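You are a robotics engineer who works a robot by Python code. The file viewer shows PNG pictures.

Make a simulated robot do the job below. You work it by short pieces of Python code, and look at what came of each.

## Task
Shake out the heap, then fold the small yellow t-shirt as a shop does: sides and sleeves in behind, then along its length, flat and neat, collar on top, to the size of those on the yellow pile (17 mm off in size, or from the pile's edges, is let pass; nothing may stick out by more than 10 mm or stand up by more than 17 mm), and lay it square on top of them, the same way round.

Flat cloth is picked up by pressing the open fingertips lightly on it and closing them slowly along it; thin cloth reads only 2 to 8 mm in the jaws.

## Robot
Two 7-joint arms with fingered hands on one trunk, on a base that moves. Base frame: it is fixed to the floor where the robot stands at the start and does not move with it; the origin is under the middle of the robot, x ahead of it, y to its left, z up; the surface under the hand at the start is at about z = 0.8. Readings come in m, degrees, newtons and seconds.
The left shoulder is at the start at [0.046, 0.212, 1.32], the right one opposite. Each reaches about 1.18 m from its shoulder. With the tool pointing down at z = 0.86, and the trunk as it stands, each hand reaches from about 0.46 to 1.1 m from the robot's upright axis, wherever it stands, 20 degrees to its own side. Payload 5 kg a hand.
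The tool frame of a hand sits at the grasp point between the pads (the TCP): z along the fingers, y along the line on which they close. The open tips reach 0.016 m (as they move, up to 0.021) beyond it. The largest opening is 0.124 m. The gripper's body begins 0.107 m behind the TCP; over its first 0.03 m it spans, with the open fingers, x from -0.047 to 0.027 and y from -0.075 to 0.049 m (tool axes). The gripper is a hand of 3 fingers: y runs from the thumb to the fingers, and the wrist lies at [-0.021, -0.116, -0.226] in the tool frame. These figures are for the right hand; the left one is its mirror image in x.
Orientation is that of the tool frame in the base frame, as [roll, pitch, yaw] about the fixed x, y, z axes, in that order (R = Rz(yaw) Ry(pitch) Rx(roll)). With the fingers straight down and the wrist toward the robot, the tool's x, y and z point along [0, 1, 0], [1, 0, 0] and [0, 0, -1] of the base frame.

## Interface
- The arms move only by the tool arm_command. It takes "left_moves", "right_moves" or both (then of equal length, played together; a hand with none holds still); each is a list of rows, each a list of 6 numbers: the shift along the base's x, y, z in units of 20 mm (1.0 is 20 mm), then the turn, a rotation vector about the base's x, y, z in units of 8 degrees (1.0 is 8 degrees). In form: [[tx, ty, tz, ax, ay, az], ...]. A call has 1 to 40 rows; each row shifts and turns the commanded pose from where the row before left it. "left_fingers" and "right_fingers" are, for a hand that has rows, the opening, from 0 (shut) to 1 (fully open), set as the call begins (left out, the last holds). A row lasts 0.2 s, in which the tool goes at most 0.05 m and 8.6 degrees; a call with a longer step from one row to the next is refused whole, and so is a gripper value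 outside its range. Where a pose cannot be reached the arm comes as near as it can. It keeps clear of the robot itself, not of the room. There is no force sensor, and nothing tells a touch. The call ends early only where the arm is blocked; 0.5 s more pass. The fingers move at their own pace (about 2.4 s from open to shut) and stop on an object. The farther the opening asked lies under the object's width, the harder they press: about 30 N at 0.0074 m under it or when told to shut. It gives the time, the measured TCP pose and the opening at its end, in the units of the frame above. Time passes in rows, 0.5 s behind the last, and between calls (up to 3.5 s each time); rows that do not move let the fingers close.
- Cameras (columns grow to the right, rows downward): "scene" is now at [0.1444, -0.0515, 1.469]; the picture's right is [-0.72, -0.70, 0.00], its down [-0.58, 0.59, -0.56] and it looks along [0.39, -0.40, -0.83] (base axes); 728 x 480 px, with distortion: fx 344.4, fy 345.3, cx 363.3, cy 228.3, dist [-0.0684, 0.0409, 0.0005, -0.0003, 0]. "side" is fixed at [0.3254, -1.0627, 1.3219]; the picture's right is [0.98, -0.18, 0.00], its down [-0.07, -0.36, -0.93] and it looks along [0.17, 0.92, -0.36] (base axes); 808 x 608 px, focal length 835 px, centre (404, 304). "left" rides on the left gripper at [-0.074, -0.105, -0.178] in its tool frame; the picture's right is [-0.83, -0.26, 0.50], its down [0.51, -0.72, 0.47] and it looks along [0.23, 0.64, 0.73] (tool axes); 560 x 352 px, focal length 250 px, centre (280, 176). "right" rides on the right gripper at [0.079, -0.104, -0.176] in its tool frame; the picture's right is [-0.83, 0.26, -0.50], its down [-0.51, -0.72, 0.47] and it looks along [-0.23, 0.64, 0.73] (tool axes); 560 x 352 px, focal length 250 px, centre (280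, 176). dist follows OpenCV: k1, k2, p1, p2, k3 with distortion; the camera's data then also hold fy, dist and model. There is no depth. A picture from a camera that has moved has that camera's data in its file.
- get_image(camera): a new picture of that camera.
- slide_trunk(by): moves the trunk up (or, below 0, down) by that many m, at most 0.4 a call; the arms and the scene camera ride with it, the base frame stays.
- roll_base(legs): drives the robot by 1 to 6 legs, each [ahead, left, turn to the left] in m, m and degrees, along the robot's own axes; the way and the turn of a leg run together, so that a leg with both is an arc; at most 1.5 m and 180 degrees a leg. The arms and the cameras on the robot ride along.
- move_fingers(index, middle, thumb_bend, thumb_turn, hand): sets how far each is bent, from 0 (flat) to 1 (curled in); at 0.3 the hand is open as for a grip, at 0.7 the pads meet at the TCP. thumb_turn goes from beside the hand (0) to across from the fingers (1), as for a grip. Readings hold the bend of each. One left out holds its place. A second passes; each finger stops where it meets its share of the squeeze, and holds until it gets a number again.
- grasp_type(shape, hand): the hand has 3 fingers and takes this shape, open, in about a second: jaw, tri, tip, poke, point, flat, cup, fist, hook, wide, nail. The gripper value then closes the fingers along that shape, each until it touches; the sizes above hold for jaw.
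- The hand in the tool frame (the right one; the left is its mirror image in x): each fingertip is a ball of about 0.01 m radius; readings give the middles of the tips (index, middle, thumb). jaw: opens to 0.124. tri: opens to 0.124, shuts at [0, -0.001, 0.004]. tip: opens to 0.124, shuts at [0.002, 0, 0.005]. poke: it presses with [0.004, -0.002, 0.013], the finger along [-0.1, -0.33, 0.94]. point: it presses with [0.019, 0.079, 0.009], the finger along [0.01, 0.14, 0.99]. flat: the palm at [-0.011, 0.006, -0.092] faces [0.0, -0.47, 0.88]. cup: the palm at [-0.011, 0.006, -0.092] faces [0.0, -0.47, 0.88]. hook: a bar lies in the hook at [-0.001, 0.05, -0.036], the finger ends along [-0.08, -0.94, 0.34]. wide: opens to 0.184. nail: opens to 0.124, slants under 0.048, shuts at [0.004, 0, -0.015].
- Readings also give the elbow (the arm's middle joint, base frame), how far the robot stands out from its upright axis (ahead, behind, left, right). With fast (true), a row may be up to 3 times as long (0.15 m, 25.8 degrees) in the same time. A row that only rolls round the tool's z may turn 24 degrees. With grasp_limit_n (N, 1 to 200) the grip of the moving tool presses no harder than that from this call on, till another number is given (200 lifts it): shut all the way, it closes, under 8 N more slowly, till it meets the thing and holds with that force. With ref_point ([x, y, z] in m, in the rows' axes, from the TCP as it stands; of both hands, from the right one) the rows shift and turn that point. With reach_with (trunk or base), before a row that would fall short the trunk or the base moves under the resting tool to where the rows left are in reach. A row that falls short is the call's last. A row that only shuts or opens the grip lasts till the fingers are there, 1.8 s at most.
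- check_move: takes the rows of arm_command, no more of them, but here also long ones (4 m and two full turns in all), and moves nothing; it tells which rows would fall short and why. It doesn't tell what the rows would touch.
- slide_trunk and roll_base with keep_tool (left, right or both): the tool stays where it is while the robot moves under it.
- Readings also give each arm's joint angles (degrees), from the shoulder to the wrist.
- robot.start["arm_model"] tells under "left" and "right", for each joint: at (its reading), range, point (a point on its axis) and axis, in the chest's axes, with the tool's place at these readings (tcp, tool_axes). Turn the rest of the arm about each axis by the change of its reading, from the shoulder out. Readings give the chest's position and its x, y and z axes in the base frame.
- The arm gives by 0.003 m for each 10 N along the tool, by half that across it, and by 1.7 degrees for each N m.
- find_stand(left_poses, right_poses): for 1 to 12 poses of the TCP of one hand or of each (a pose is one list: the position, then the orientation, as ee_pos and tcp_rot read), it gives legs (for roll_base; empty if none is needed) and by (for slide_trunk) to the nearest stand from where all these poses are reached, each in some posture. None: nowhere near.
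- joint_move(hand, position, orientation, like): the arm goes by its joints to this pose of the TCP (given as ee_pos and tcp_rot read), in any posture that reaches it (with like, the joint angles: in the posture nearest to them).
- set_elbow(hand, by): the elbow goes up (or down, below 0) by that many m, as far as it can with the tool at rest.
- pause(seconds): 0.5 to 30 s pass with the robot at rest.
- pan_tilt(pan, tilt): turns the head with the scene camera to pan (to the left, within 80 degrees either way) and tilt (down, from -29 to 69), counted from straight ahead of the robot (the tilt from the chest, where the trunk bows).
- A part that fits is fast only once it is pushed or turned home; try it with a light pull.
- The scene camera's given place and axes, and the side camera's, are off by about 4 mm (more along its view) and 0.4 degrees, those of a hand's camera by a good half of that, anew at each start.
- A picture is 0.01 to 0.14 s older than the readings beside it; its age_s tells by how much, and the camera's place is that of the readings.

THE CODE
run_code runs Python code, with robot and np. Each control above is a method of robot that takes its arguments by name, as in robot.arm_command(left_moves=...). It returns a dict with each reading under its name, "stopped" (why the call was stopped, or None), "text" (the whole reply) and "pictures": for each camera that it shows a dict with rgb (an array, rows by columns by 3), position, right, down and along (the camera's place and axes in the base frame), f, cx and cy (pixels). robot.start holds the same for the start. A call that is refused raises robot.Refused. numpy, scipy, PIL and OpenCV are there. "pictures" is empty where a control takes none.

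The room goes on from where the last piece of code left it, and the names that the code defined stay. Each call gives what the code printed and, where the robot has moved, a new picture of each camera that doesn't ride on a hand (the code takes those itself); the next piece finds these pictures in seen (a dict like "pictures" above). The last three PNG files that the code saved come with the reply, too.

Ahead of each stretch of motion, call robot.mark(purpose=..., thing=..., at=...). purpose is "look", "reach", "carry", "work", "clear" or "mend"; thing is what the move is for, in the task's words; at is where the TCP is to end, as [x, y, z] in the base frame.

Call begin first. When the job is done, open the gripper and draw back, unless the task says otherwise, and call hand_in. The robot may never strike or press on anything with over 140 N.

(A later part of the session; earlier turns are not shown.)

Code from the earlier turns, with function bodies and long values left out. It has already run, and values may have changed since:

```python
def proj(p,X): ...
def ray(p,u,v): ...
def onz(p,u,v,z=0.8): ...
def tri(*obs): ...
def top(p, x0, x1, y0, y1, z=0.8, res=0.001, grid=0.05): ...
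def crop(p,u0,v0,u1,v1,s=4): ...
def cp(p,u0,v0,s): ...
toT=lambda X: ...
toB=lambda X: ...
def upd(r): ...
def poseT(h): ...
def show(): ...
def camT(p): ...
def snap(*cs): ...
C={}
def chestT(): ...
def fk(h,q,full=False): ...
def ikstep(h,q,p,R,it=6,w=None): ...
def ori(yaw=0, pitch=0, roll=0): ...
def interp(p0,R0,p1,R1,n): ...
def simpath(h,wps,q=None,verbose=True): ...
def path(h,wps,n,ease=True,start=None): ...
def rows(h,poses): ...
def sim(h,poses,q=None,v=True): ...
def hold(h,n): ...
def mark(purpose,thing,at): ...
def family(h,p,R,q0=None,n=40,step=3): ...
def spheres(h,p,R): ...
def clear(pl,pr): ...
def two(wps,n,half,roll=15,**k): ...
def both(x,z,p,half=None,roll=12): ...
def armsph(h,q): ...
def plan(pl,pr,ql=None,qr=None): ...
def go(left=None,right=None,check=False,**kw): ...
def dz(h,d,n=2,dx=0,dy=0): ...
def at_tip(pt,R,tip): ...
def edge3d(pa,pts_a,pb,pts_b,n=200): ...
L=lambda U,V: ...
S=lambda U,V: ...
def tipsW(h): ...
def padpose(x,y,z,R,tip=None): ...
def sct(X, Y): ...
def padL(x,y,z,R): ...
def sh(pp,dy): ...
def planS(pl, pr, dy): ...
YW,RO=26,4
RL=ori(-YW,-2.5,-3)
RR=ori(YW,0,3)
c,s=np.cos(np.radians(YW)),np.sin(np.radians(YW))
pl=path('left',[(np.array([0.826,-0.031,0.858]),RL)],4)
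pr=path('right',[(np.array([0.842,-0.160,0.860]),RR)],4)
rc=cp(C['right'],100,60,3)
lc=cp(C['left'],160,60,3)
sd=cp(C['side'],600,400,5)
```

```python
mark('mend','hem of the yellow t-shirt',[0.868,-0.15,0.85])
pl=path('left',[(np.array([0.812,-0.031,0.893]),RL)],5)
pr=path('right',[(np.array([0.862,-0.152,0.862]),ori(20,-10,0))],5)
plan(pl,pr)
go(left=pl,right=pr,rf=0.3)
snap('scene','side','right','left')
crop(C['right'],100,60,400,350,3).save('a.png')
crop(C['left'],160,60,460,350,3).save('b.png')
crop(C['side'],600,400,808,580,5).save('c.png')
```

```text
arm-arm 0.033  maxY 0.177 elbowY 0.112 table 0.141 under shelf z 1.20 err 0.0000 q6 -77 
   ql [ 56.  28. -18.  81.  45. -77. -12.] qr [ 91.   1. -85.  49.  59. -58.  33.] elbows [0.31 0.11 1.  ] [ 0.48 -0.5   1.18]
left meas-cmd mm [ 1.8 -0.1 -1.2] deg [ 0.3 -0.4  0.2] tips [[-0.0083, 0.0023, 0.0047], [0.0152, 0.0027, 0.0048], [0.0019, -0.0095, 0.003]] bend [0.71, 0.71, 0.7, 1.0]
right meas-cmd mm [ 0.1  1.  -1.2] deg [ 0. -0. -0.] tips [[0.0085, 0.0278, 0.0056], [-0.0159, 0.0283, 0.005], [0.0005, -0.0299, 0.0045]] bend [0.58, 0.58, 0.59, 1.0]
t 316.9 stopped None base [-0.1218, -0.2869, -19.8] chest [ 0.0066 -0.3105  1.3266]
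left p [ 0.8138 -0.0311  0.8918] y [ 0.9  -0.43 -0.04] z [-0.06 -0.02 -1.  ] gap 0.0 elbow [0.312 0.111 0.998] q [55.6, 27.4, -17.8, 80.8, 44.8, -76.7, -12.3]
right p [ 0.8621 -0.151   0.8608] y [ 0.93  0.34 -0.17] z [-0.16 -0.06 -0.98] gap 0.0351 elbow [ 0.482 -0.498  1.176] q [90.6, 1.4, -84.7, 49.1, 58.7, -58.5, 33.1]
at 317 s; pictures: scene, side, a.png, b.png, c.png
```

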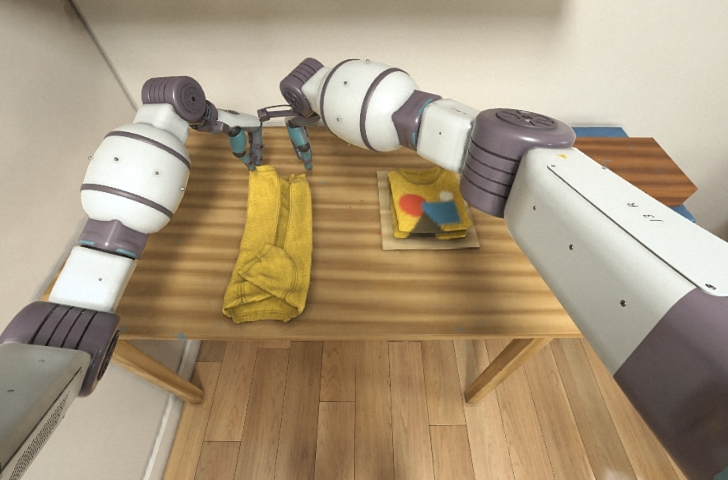

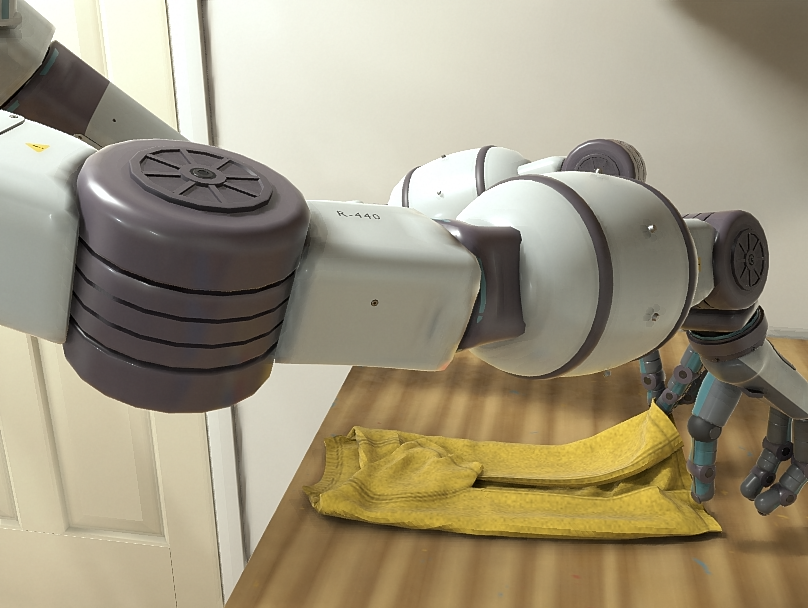

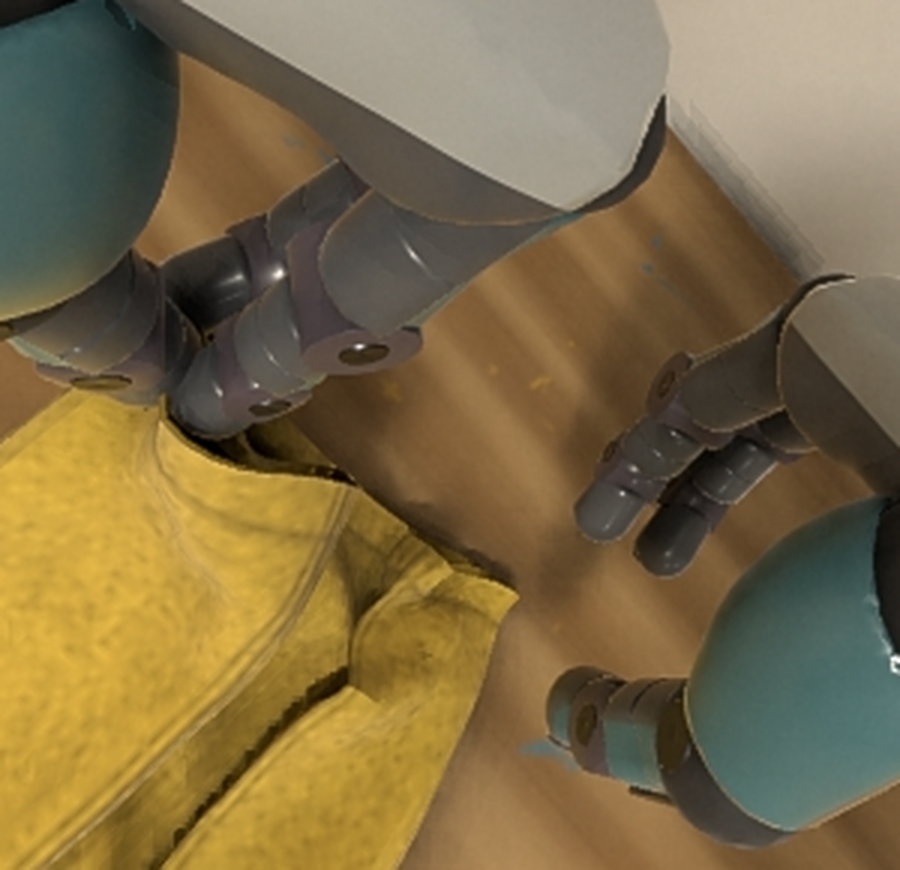

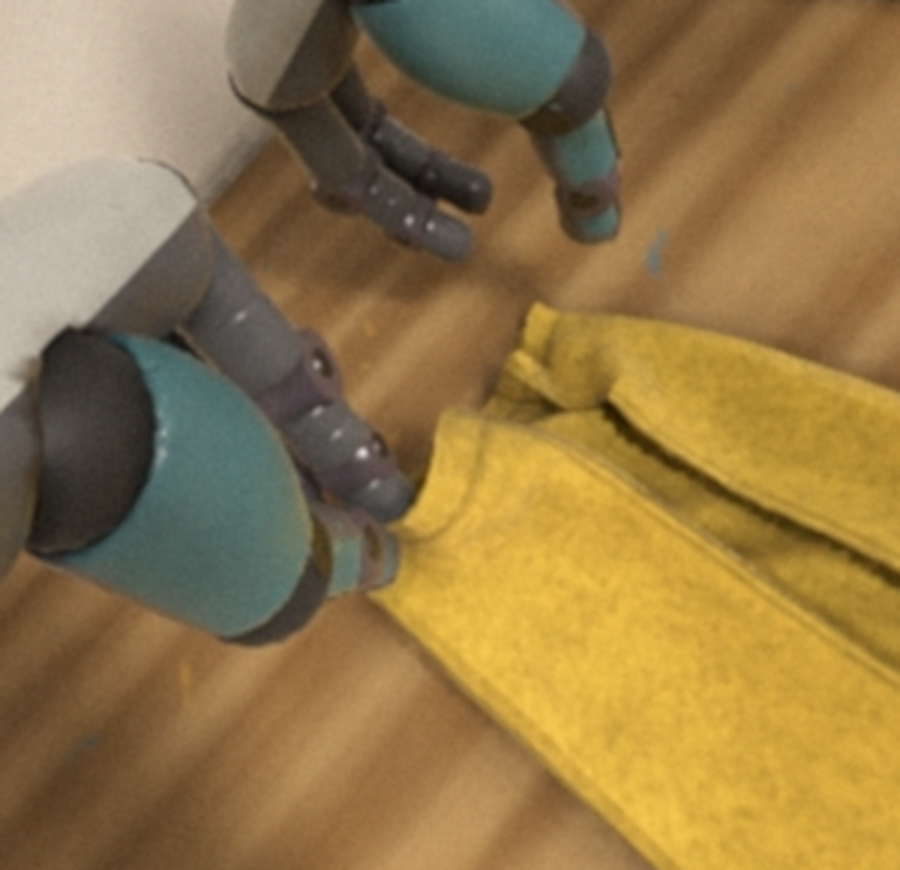

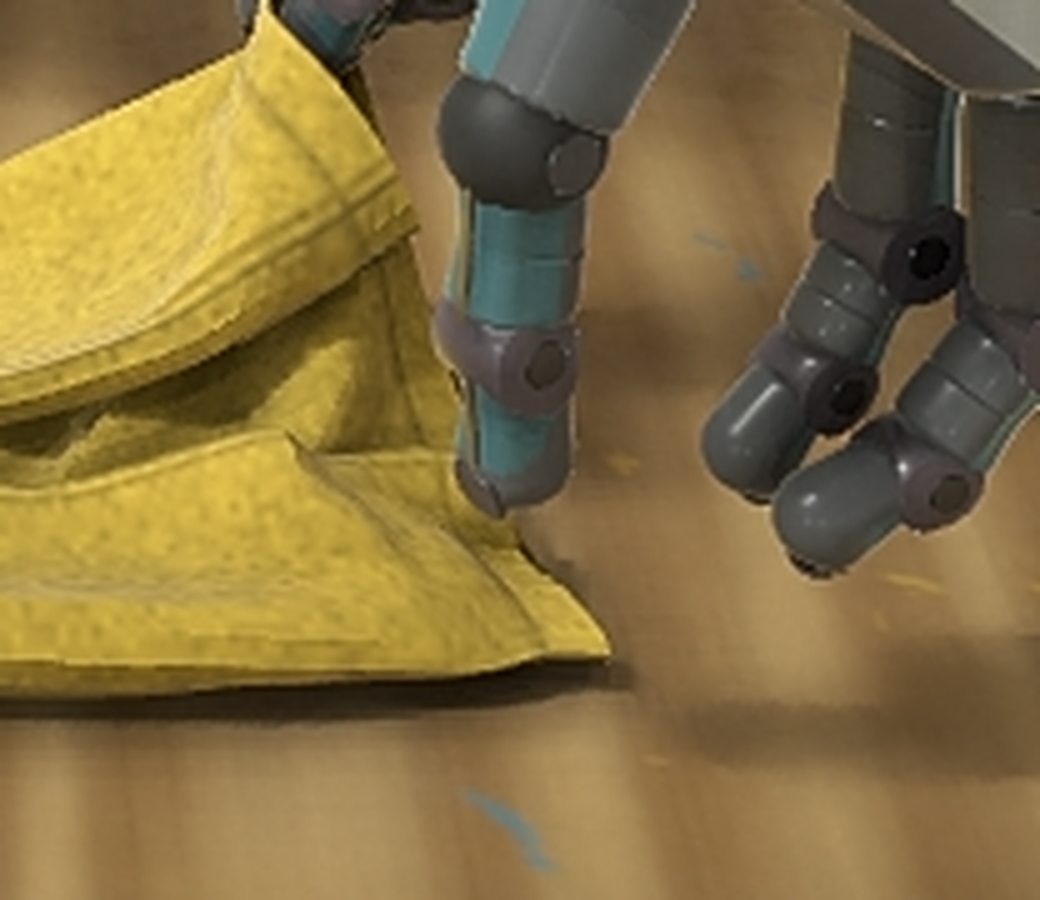

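```python
mark('mend','hem of the yellow t-shirt',[0.838,-0.034,0.828])
pl=path('left',[(np.array([0.838,-0.034,0.828]),RL)],6)
pr=path('right',[(np.array([0.846,-0.152,0.856]),ori(20,-4,2))],6)
plan(pl,pr)
go(left=pl,right=pr)
snap('scene','side','right','left')
crop(C['right'],100,60,400,350,3).save('a.png')
crop(C['left'],160,60,460,350,3).save('b.png')
crop(C['side'],600,400,808,580,5).save('c.png')
```

```text
arm-arm 0.017  maxY 0.175 elbowY 0.110 table 0.109 under shelf z 1.20 err 0.0000 q6 -76 
   ql [ 56.  25. -19.  71.  44. -70. -17.] qr [ 89.   7. -86.  60.  52. -55.  42.] elbows [0.32 0.09 0.99] [ 0.48 -0.55  1.16]
left meas-cmd mm [ 1.4 -0.7 -0.7] deg [ 0.2 -0.2  0.2] tips [[-0.0083, 0.0023, 0.0047], [0.0152, 0.0027, 0.0048], [0.0019, -0.0095, 0.003]] bend [0.71, 0.71, 0.7, 1.0]
right meas-cmd mm [ 0.1  0.7 -0.8] deg [ 0.1  0.3 -0.1] tips [[0.0085, 0.0278, 0.0056], [-0.0159, 0.0283, 0.005], [0.0005, -0.0299, 0.0045]] bend [0.58, 0.58, 0.59, 1.0]
t 318.9 stopped None base [-0.1218, -0.2869, -19.8] chest [ 0.0067 -0.311   1.3266]
left p [ 0.8394 -0.0347  0.8273] y [ 0.9  -0.44 -0.04] z [-0.06 -0.02 -1.  ] gap 0.0 elbow [0.322 0.088 0.993] q [56.3, 24.5, -19.2, 71.1, 44.0, -69.7, -17.0]
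right p [ 0.8461 -0.1513  0.8552] y [ 0.94  0.34 -0.07] z [-0.08  0.01 -1.  ] gap 0.0351 elbow [ 0.476 -0.544  1.159] q [88.5, 6.8, -85.2, 59.9, 51.9, -54.6, 41.9]
at 319 s; pictures: scene, side, a.png, b.png, c.png
```

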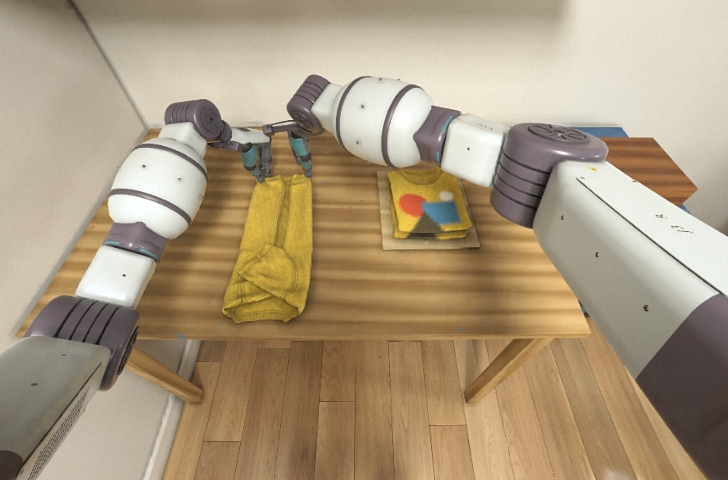

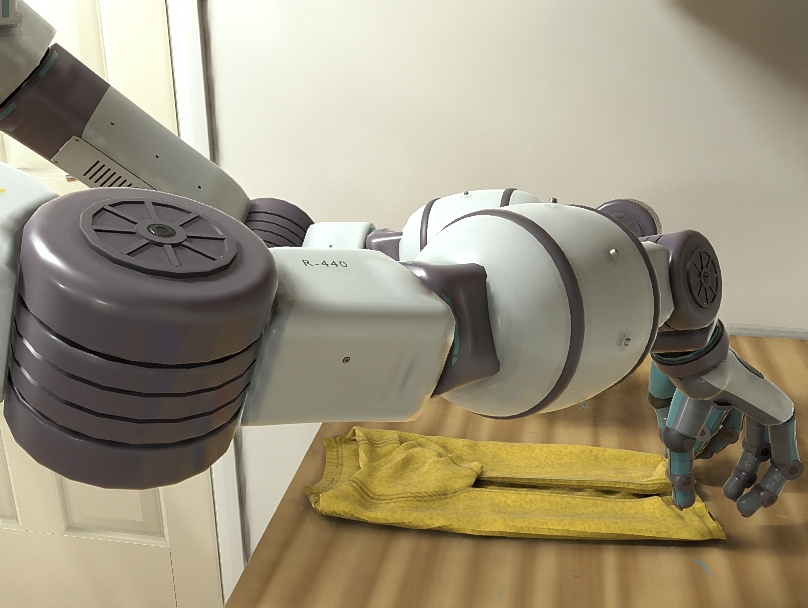

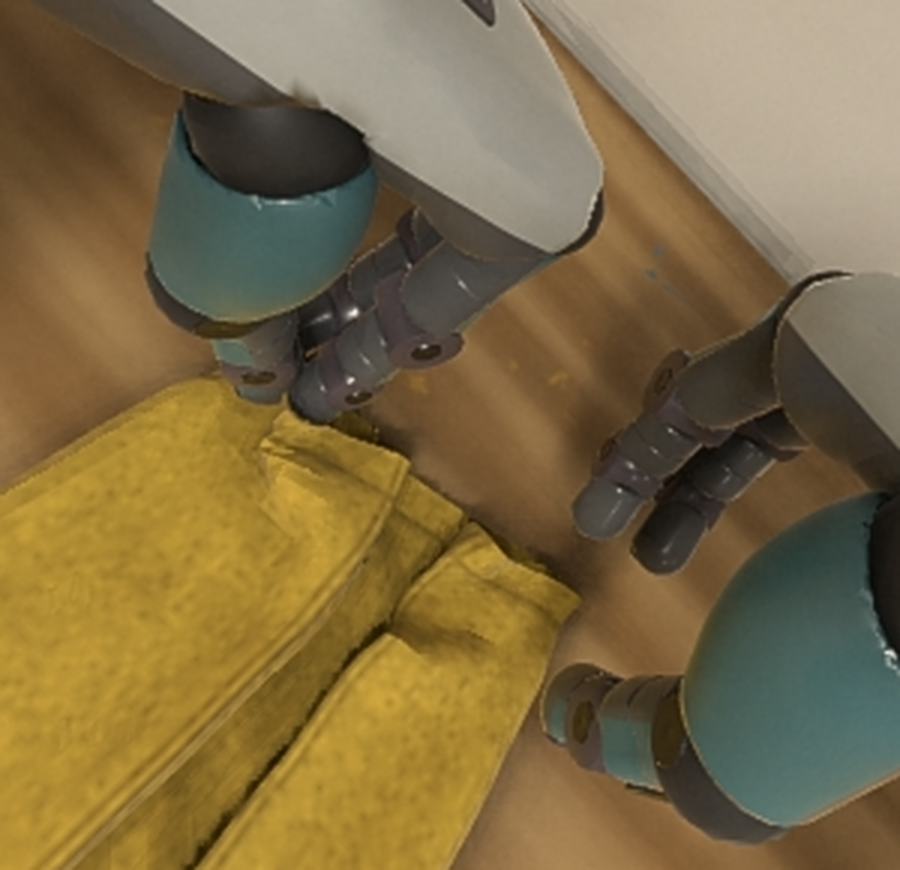

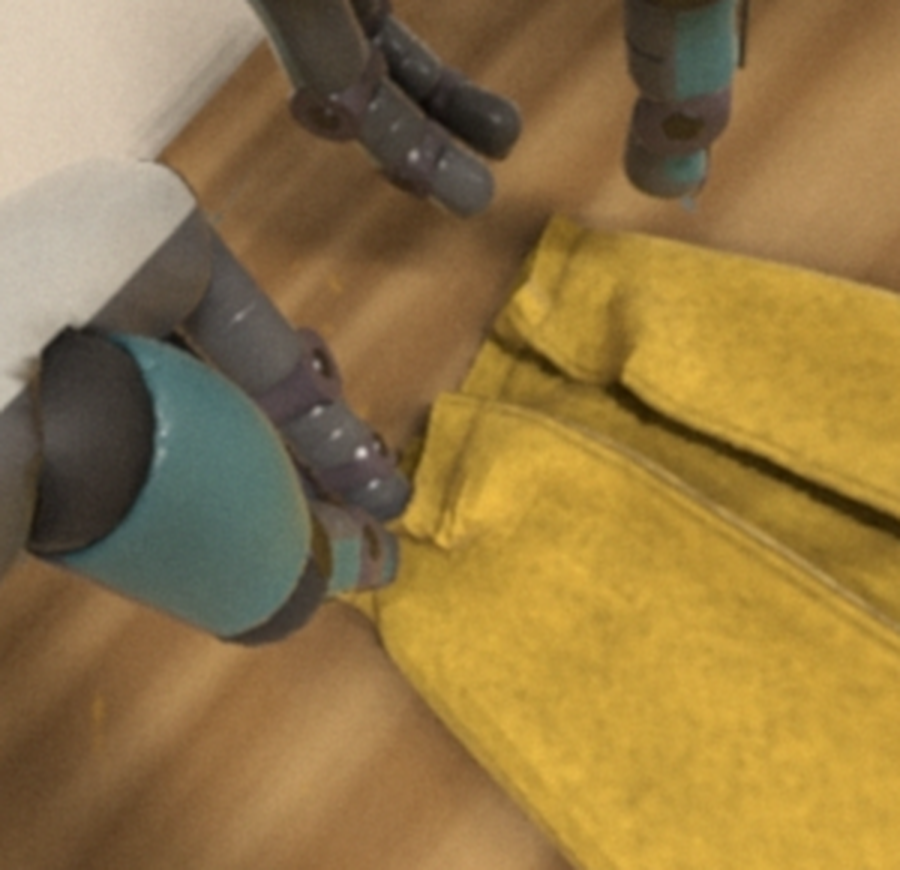

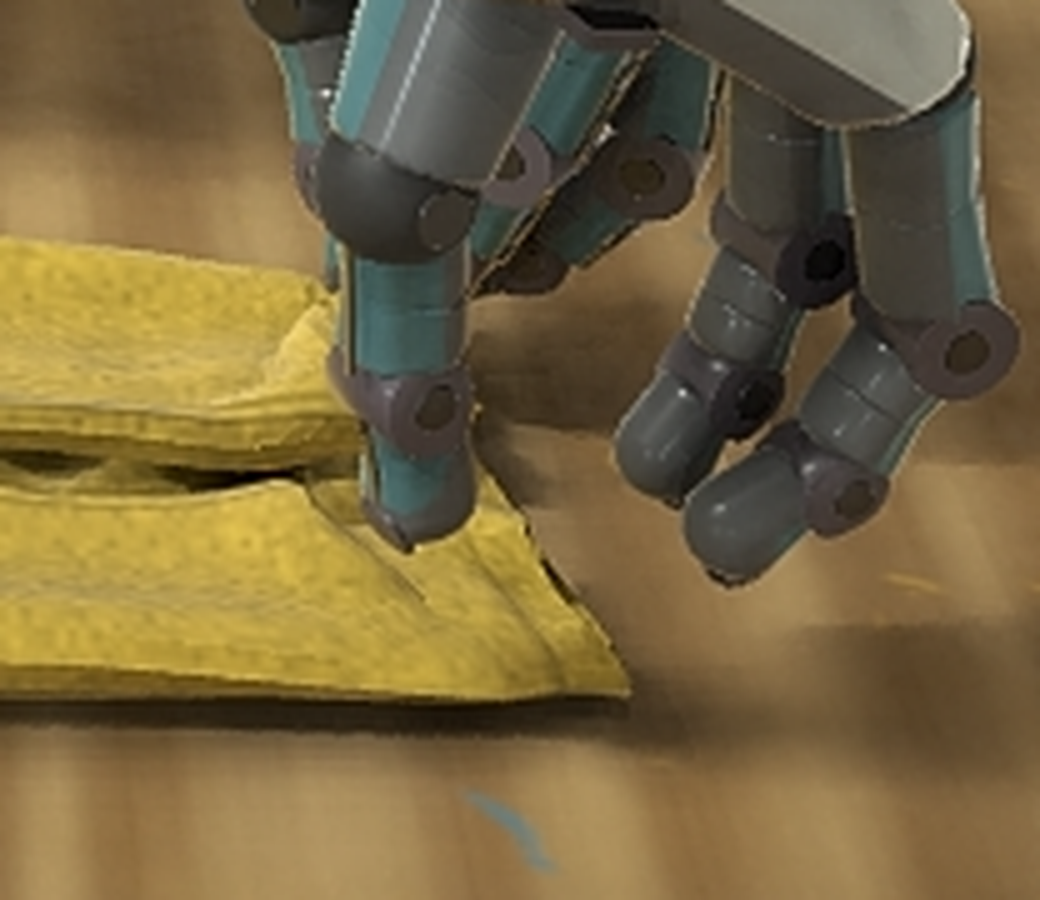

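```python
lc=cp(C['left'],160,60,3); sd=cp(C['side'],600,400,5)
print(tri(lc(555,218),sd(630,693))[0].round(4))
RR=ori(24,2,4)
mark('mend','hem of the yellow t-shirt',[0.842,-0.144,0.8165])
pr=path('right',[(np.array([0.842,-0.144,0.835]),RR),(np.array([0.842,-0.144,0.8168]),RR)],5)
plan(hold('left',5),pr)
go(right=pr,rf=0.23)
print(tipsW('right'))
snap('side','right','left')
crop(C['right'],160,120,400,330,4).save('a.png')
crop(C['left'],160,60,460,350,3).save('b.png')
crop(C['side'],600,400,808,580,5).save('c.png')
```

```text
[ 0.8693 -0.157   0.8023]
arm-arm 0.017  maxY 0.154 elbowY 0.089 table 0.096 under shelf z 1.15 err 0.0000 q6 -70 
   ql [ 56.  25. -19.  71.  44. -70. -17.] qr [ 85.   9. -86.  62.  47. -45.  42.] elbows [0.32 0.09 0.99] [ 0.46 -0.56  1.13]
right meas-cmd mm [ 0.3 -0.   1.3] deg [-0.2  0.1 -0.2] tips [[0.0082, 0.0236, 0.0052], [-0.0165, 0.0244, 0.0051], [0.0001, -0.0222, 0.003]] bend [0.61, 0.61, 0.61, 1.0]
t 320.3 stopped None base [-0.1218, -0.2869, -19.8] chest [ 0.0058 -0.3113  1.3267]
left p [ 0.8387 -0.035   0.8278] y [ 0.9  -0.43 -0.04] z [-0.06 -0.02 -1.  ] gap 0.0 elbow [0.321 0.088 0.993] q [56.2, 24.5, -19.2, 71.1, 43.9, -69.7, -17.0]
right p [ 0.8423 -0.144   0.8181] y [0.91 0.4  0.03] z [ 0.    0.07 -1.  ] gap 0.0273 elbow [ 0.466 -0.557  1.133] q [85.3, 8.4, -86.5, 61.3, 47.3, -45.3, 42.7]
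[[ 0.8606 -0.1266  0.8142]
 [ 0.8713 -0.1488  0.8127]
 [ 0.8219 -0.1526  0.8144]]
at 320 s; pictures: scene, side, a.png, b.png, c.png
```

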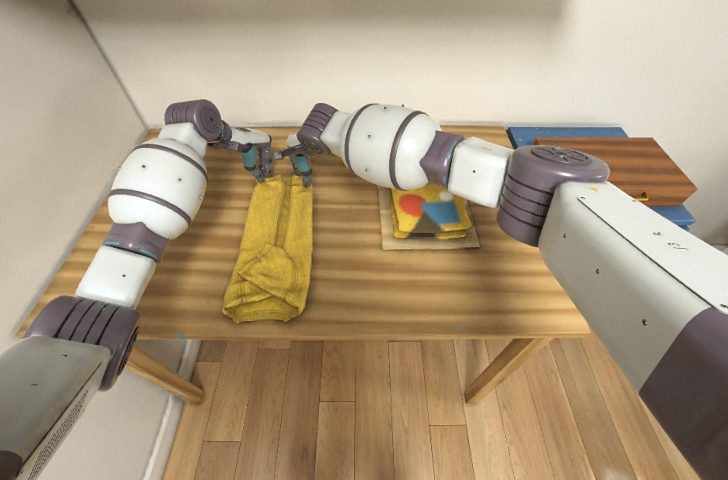

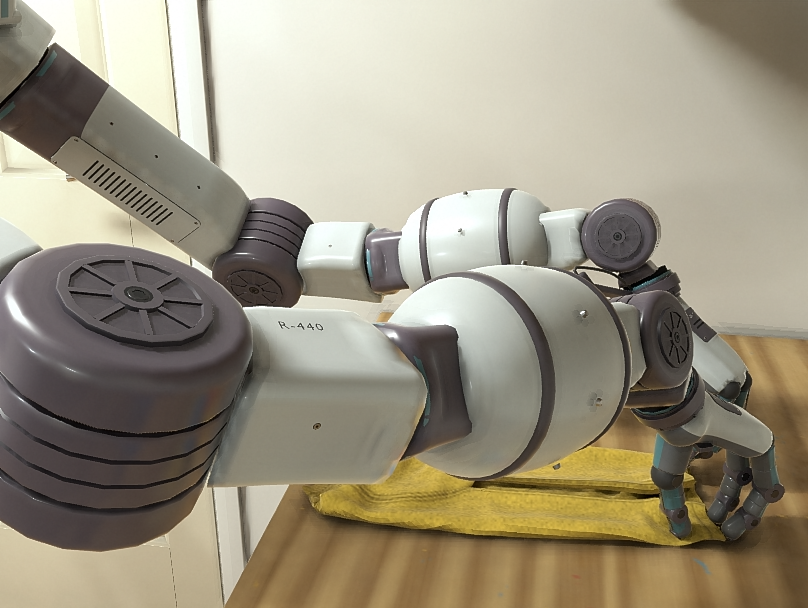

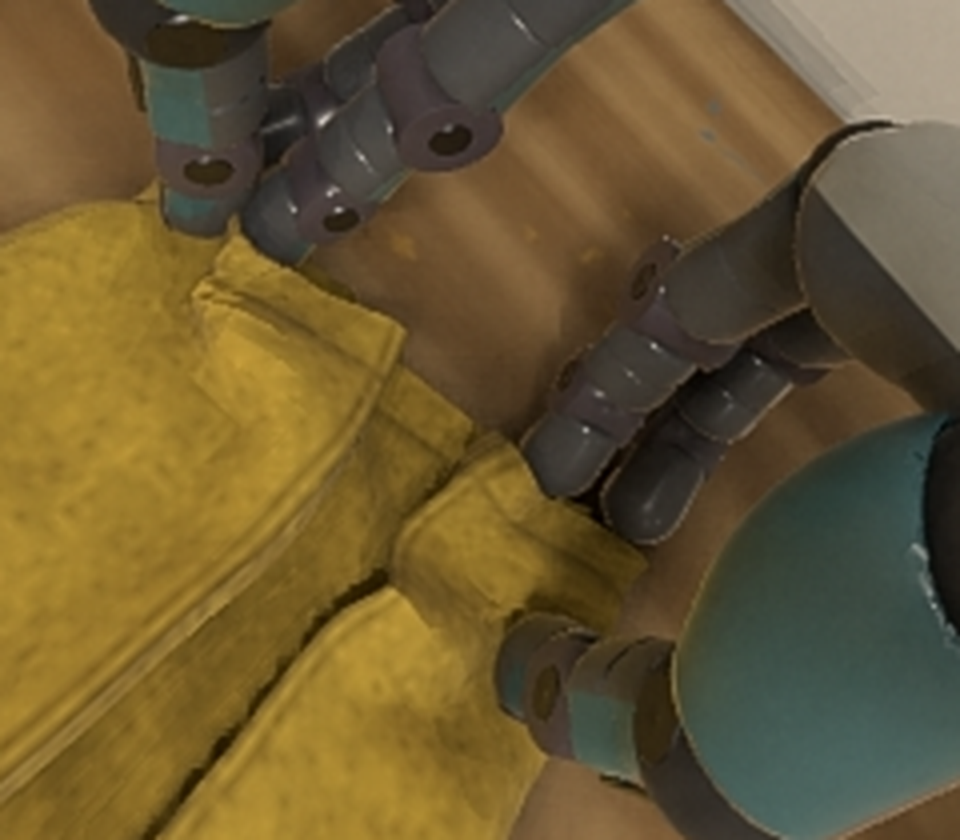

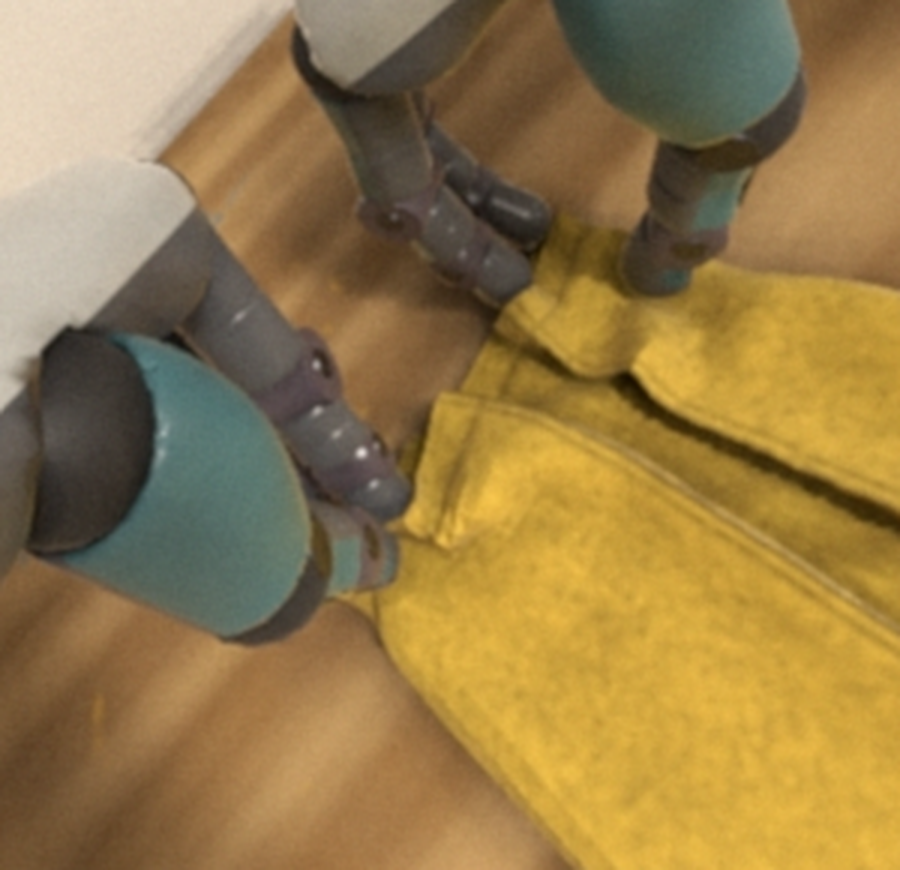

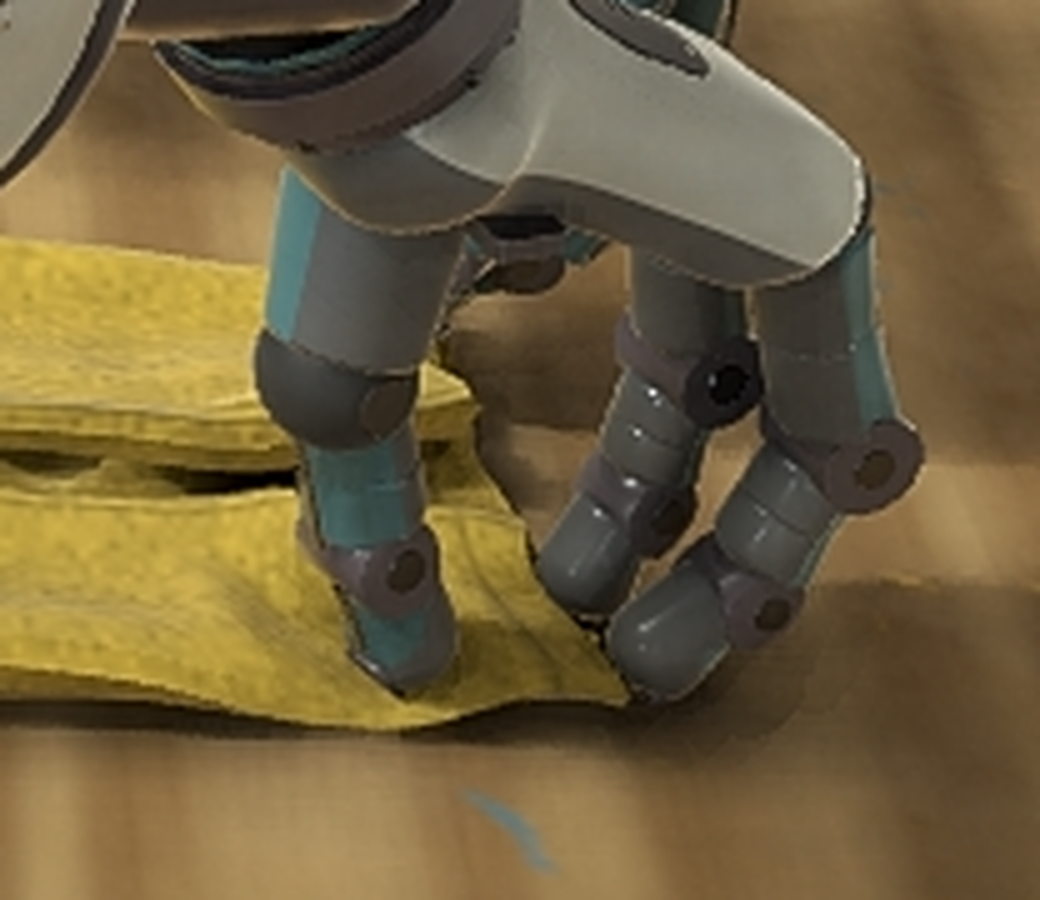

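```python
RR=ori(24,0,3)
go(right=path('right',[(np.array([0.839,-0.1455,0.8165]),RR)],2),rf=0.1)
go(right=path('right',[(np.array([0.837,-0.1465,0.8162]),RR)],3),rf=0.0)
print(tipsW('right'))
mark('work','hem of the yellow t-shirt',[0.83,-0.158,0.86])
pl=path('left',[(np.array([0.829,-0.031,0.858]),RL)],4)
pr=path('right',[(np.array([0.828,-0.156,0.860]),ori(26,0,4))],4)
go(left=pl,right=pr)
snap('side','right','left')
crop(C['right'],100,60,400,350,3).save('a.png')
crop(C['left'],160,60,460,350,3).save('b.png')
crop(C['side'],600,400,808,580,5).save('c.png')
```

```text
right meas-cmd mm [-0.3  0.6  0.1] deg [ 0.3  0.3 -0.1] tips [[0.0083, 0.0123, 0.0045], [-0.015, 0.0165, 0.0042], [0.0003, -0.0145, 0.0017]] bend [0.7, 0.66, 0.65, 1.0]
t 321.1 stopped None base [-0.1218, -0.2869, -19.8] chest [ 0.0062 -0.3112  1.3265]
left p [ 0.8388 -0.0348  0.8274] y [ 0.9  -0.43 -0.04] z [-0.06 -0.02 -1.  ] gap 0.0 elbow [0.321 0.088 0.992] q [56.2, 24.5, -19.2, 71.2, 43.9, -69.7, -17.0]
right p [ 0.8387 -0.1449  0.8166] y [ 0.91  0.41 -0.  ] z [-0.03  0.05 -1.  ] gap 0.0164 elbow [ 0.468 -0.552  1.136] q [85.7, 7.8, -86.6, 60.6, 49.1, -47.0, 41.2]
right meas-cmd mm [0.5 0.7 0.3] deg [ 0.4  0.2 -0.2] tips [[0.0122, 0.0088, 0.0037], [-0.0163, 0.0094, 0.0044], [0.0005, -0.0067, 0.0015]] bend [0.7, 0.7, 0.69, 1.0]
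t 322.5 stopped None base [-0.1218, -0.2869, -19.8] chest [ 0.0064 -0.3109  1.3265]
left p [ 0.8392 -0.0347  0.8276] y [ 0.9  -0.43 -0.04] z [-0.06 -0.02 -1.  ] gap 0.0 elbow [0.321 0.088 0.993] q [56.3, 24.5, -19.2, 71.2, 43.9, -69.7, -17.0]
right p [ 0.8375 -0.1458  0.8165] y [ 0.91  0.4  -0.  ] z [-0.02  0.05 -1.  ] gap 0.0044 elbow [ 0.466 -0.555  1.135] q [85.5, 8.1, -86.6, 61.3, 48.5, -47.1, 41.8]
[[ 0.8406 -0.1309  0.8135]
 [ 0.8526 -0.1567  0.8111]
 [ 0.8311 -0.148   0.815 ]]
left meas-cmd mm [ 1.2 -1.1 -0.9] deg [ 0.3 -0.4  0.2] tips [[-0.0083, 0.0023, 0.0047], [0.0152, 0.0027, 0.0048], [0.0019, -0.0095, 0.003]] bend [0.71, 0.71, 0.7, 1.0]
right meas-cmd mm [ 0.3  1.1 -0.9] deg [0.2 0.1 0. ] tips [[0.0078, 0.009, 0.0053], [-0.0145, 0.0092, 0.0046], [-0.0022, -0.0071, 0.0024]] bend [0.7, 0.7, 0.7, 1.0]
t 324.2 stopped None base [-0.1218, -0.2869, -19.8] chest [ 0.0068 -0.3109  1.326 ]
left p [ 0.8302 -0.0321  0.8571] y [ 0.9  -0.43 -0.04] z [-0.06 -0.02 -1.  ] gap 0.0 elbow [0.318 0.099 0.995] q [56.2, 25.8, -18.6, 75.3, 44.3, -72.9, -15.0]
right p [ 0.8283 -0.1549  0.8591] y [0.9  0.44 0.  ] z [-0.03  0.07 -1.  ] gap 0.0005 elbow [ 0.472 -0.584  1.154] q [88.0, 11.6, -85.9, 67.5, 51.7, -49.3, 40.3]
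at 324 s; pictures: scene, side, a.png, b.png, c.png
```

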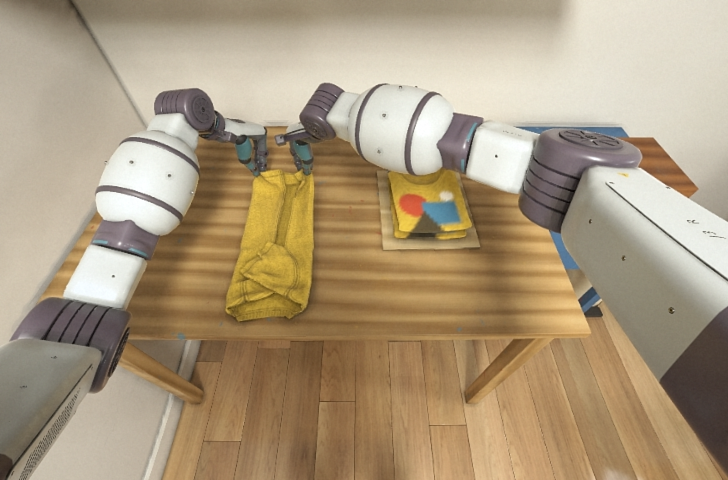

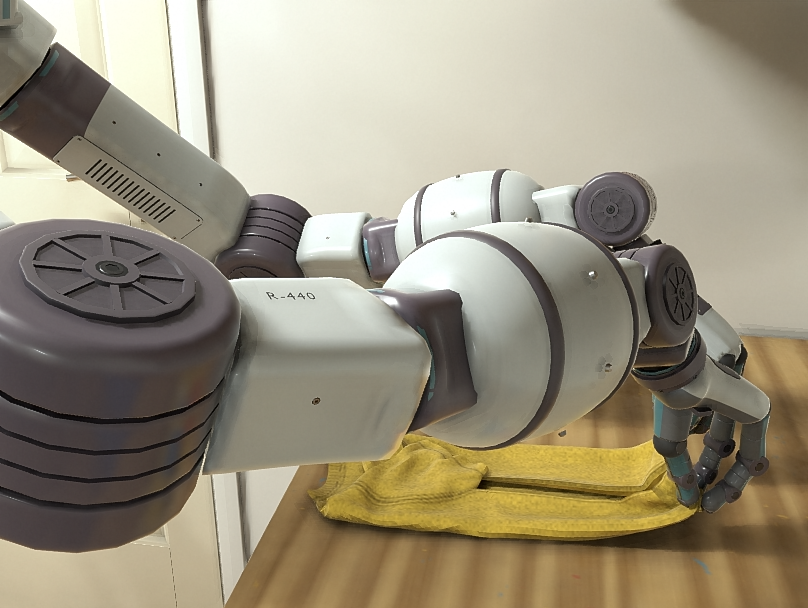

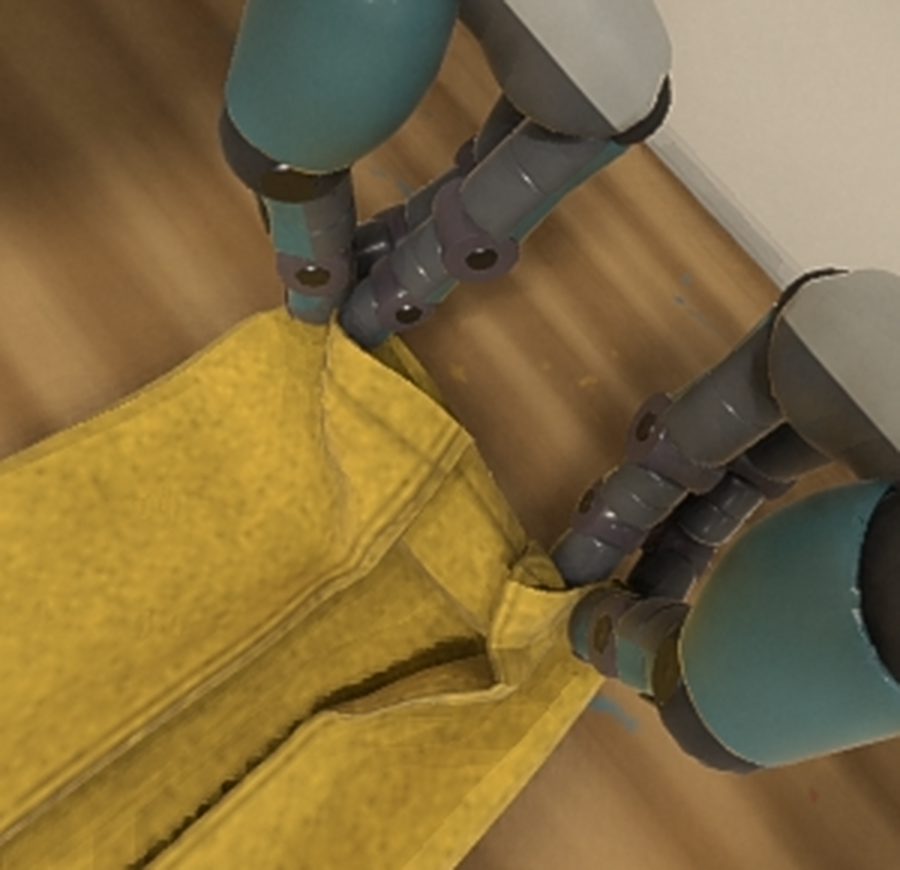

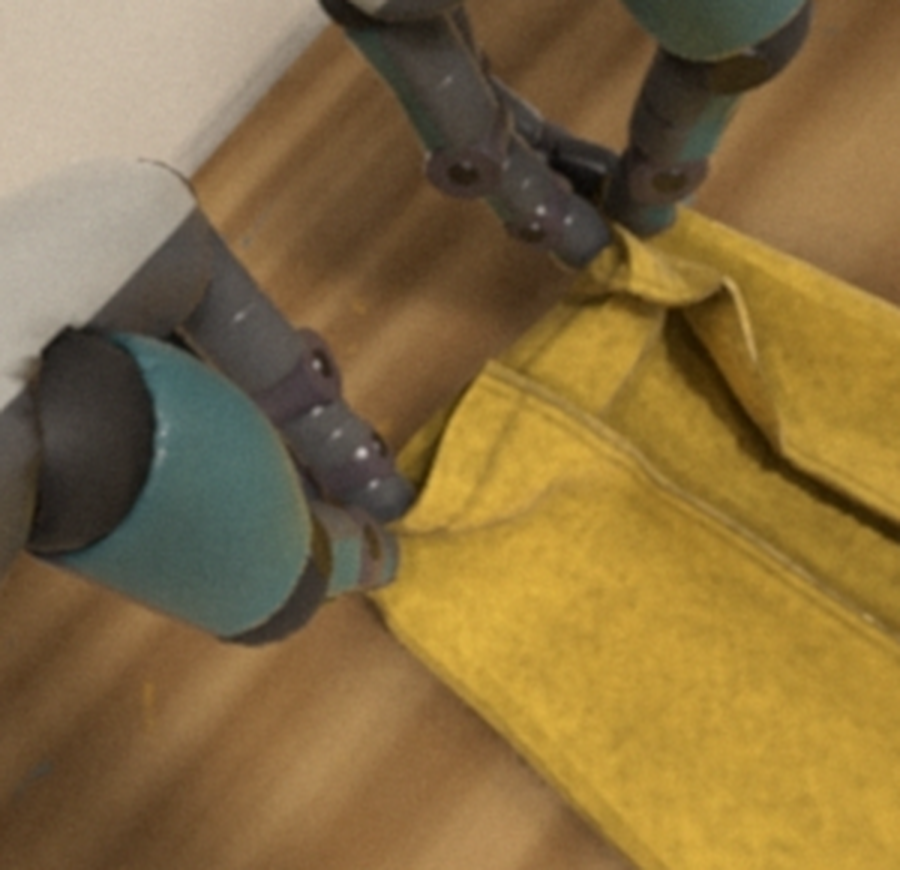

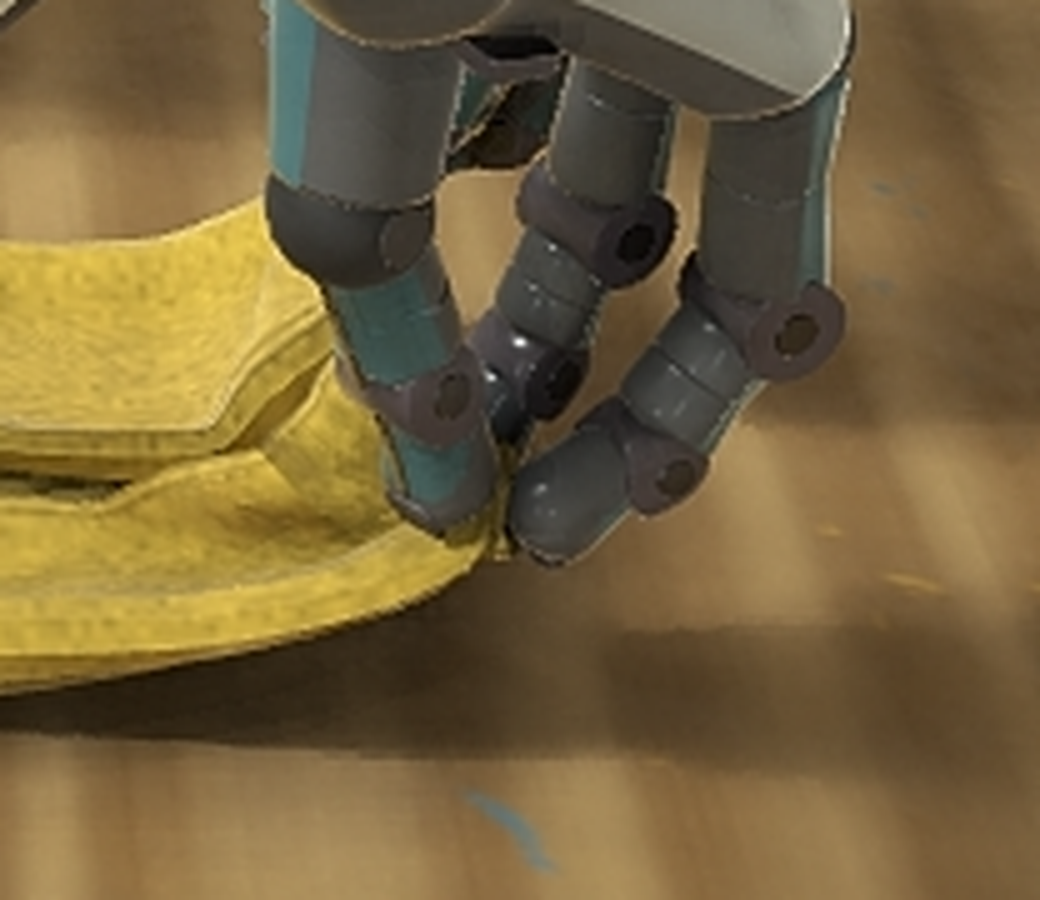

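```python
snap('scene')
top(C['scene'],0.40,0.90,-0.34,0.12,res=0.0005,z=0.81).save('c.png')
```

```text
at 324 s; pictures: c.png
```

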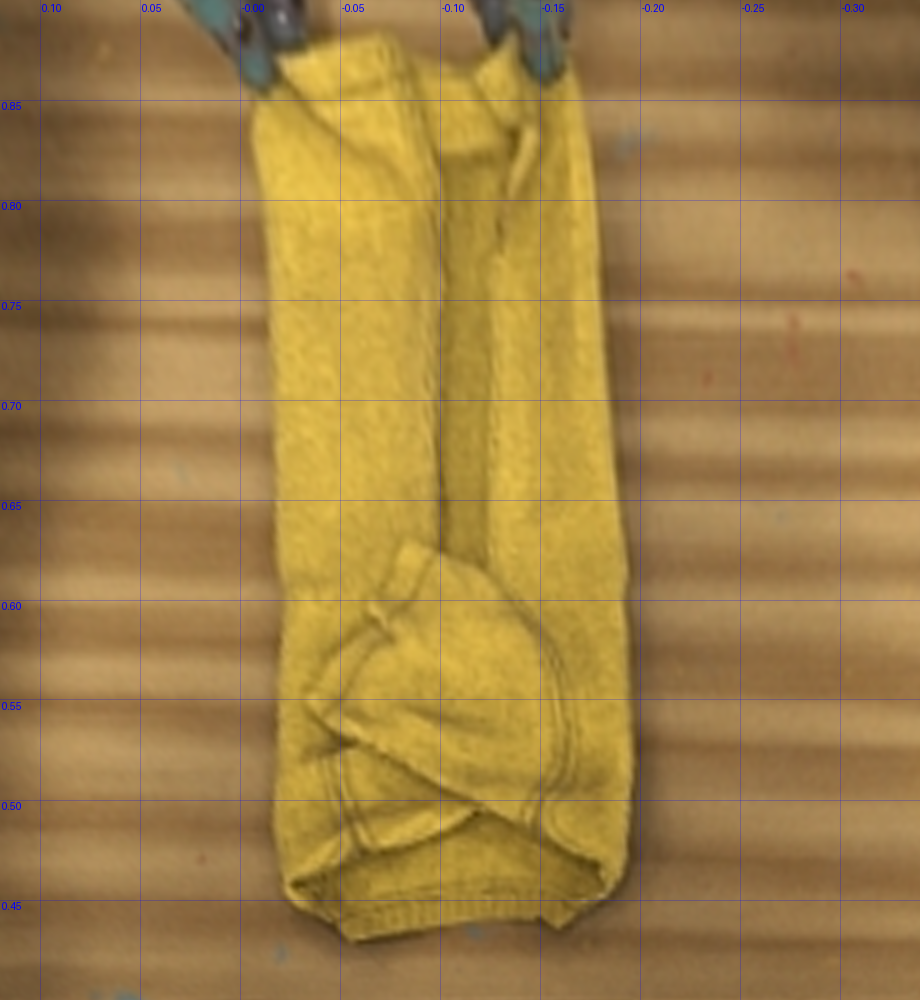

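```python
def oL(p): return ori(-26,p,-4)
def oR(p): return ori(26,p,4)
mark('work','hem of the yellow t-shirt',[0.485,-0.042,0.868])
pl=path('left',[(np.array([0.79,-0.032,0.915]),oL(0)),(np.array([0.715,-0.034,0.958]),oL(5)),(np.array([0.62,-0.037,0.96]),oL(12)),(np.array([0.535,-0.040,0.915]),oL(19)),(np.array([0.482,-0.042,0.868]),oL(24))],20)
pr=path('right',[(np.array([0.79,-0.159,0.915]),oR(2)),(np.array([0.716,-0.161,0.958]),oR(6)),(np.array([0.622,-0.164,0.96]),oR(12)),(np.array([0.539,-0.167,0.915]),oR(19)),(np.array([0.488,-0.170,0.868]),oR(24))],20)
plan(pl,pr)
go(left=pl,right=pr)
snap('scene','side','right','left')
crop(C['right'],100,0,460,352,2).save('a.png')
crop(C['side'],280,380,600,580,4).save('b.png')
top(C['scene'],0.38,0.72,-0.28,0.06,res=0.0004,z=0.815).save('c.png')
```

```text
arm-arm 0.043  maxY 0.249 elbowY 0.184 table 0.129 under shelf z 1.20 err 0.0000 q6 -79 
   ql [ -5.  30.  11. 130.  54. -48. -19.] qr [ 69.  30. -95. 126. -11. -71.  82.] elbows [-0.11  0.15  0.93] [ 0.36 -0.73  1.04]
left meas-cmd mm [ 0.8 -0.6 -0.4] deg [ 0.2 -0.2  0.3] tips [[-0.0083, 0.0023, 0.0047], [0.0153, 0.0033, 0.0038], [0.0019, -0.0095, 0.003]] bend [0.71, 0.71, 0.7, 1.0]
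right meas-cmd mm [-0.7 -0.1 -0.5] deg [ 0.2  0.  -0.2] tips [[0.0102, 0.009, 0.0042], [-0.0145, 0.0092, 0.0046], [-0.0019, -0.0065, 0.0024]] bend [0.7, 0.7, 0.7, 1.0]
t 328.8 stopped None base [-0.1218, -0.2869, -19.8] chest [ 0.0061 -0.3113  1.3259]
left p [ 0.4828 -0.0426  0.8676] y [ 0.82 -0.4   0.41] z [ 0.34 -0.24 -0.91] gap 0.0 elbow [-0.106  0.143  0.927] q [-4.7, 29.7, 11.1, 130.3, 53.8, -48.4, -18.9]
right p [ 0.4873 -0.1701  0.8675] y [0.82 0.4  0.41] z [ 0.33  0.24 -0.91] gap 0.0005 elbow [ 0.355 -0.731  1.039] q [68.6, 30.0, -94.4, 126.1, -11.1, -71.0, 81.9]
at 329 s; pictures: scene, side, a.png, b.png, c.png
```

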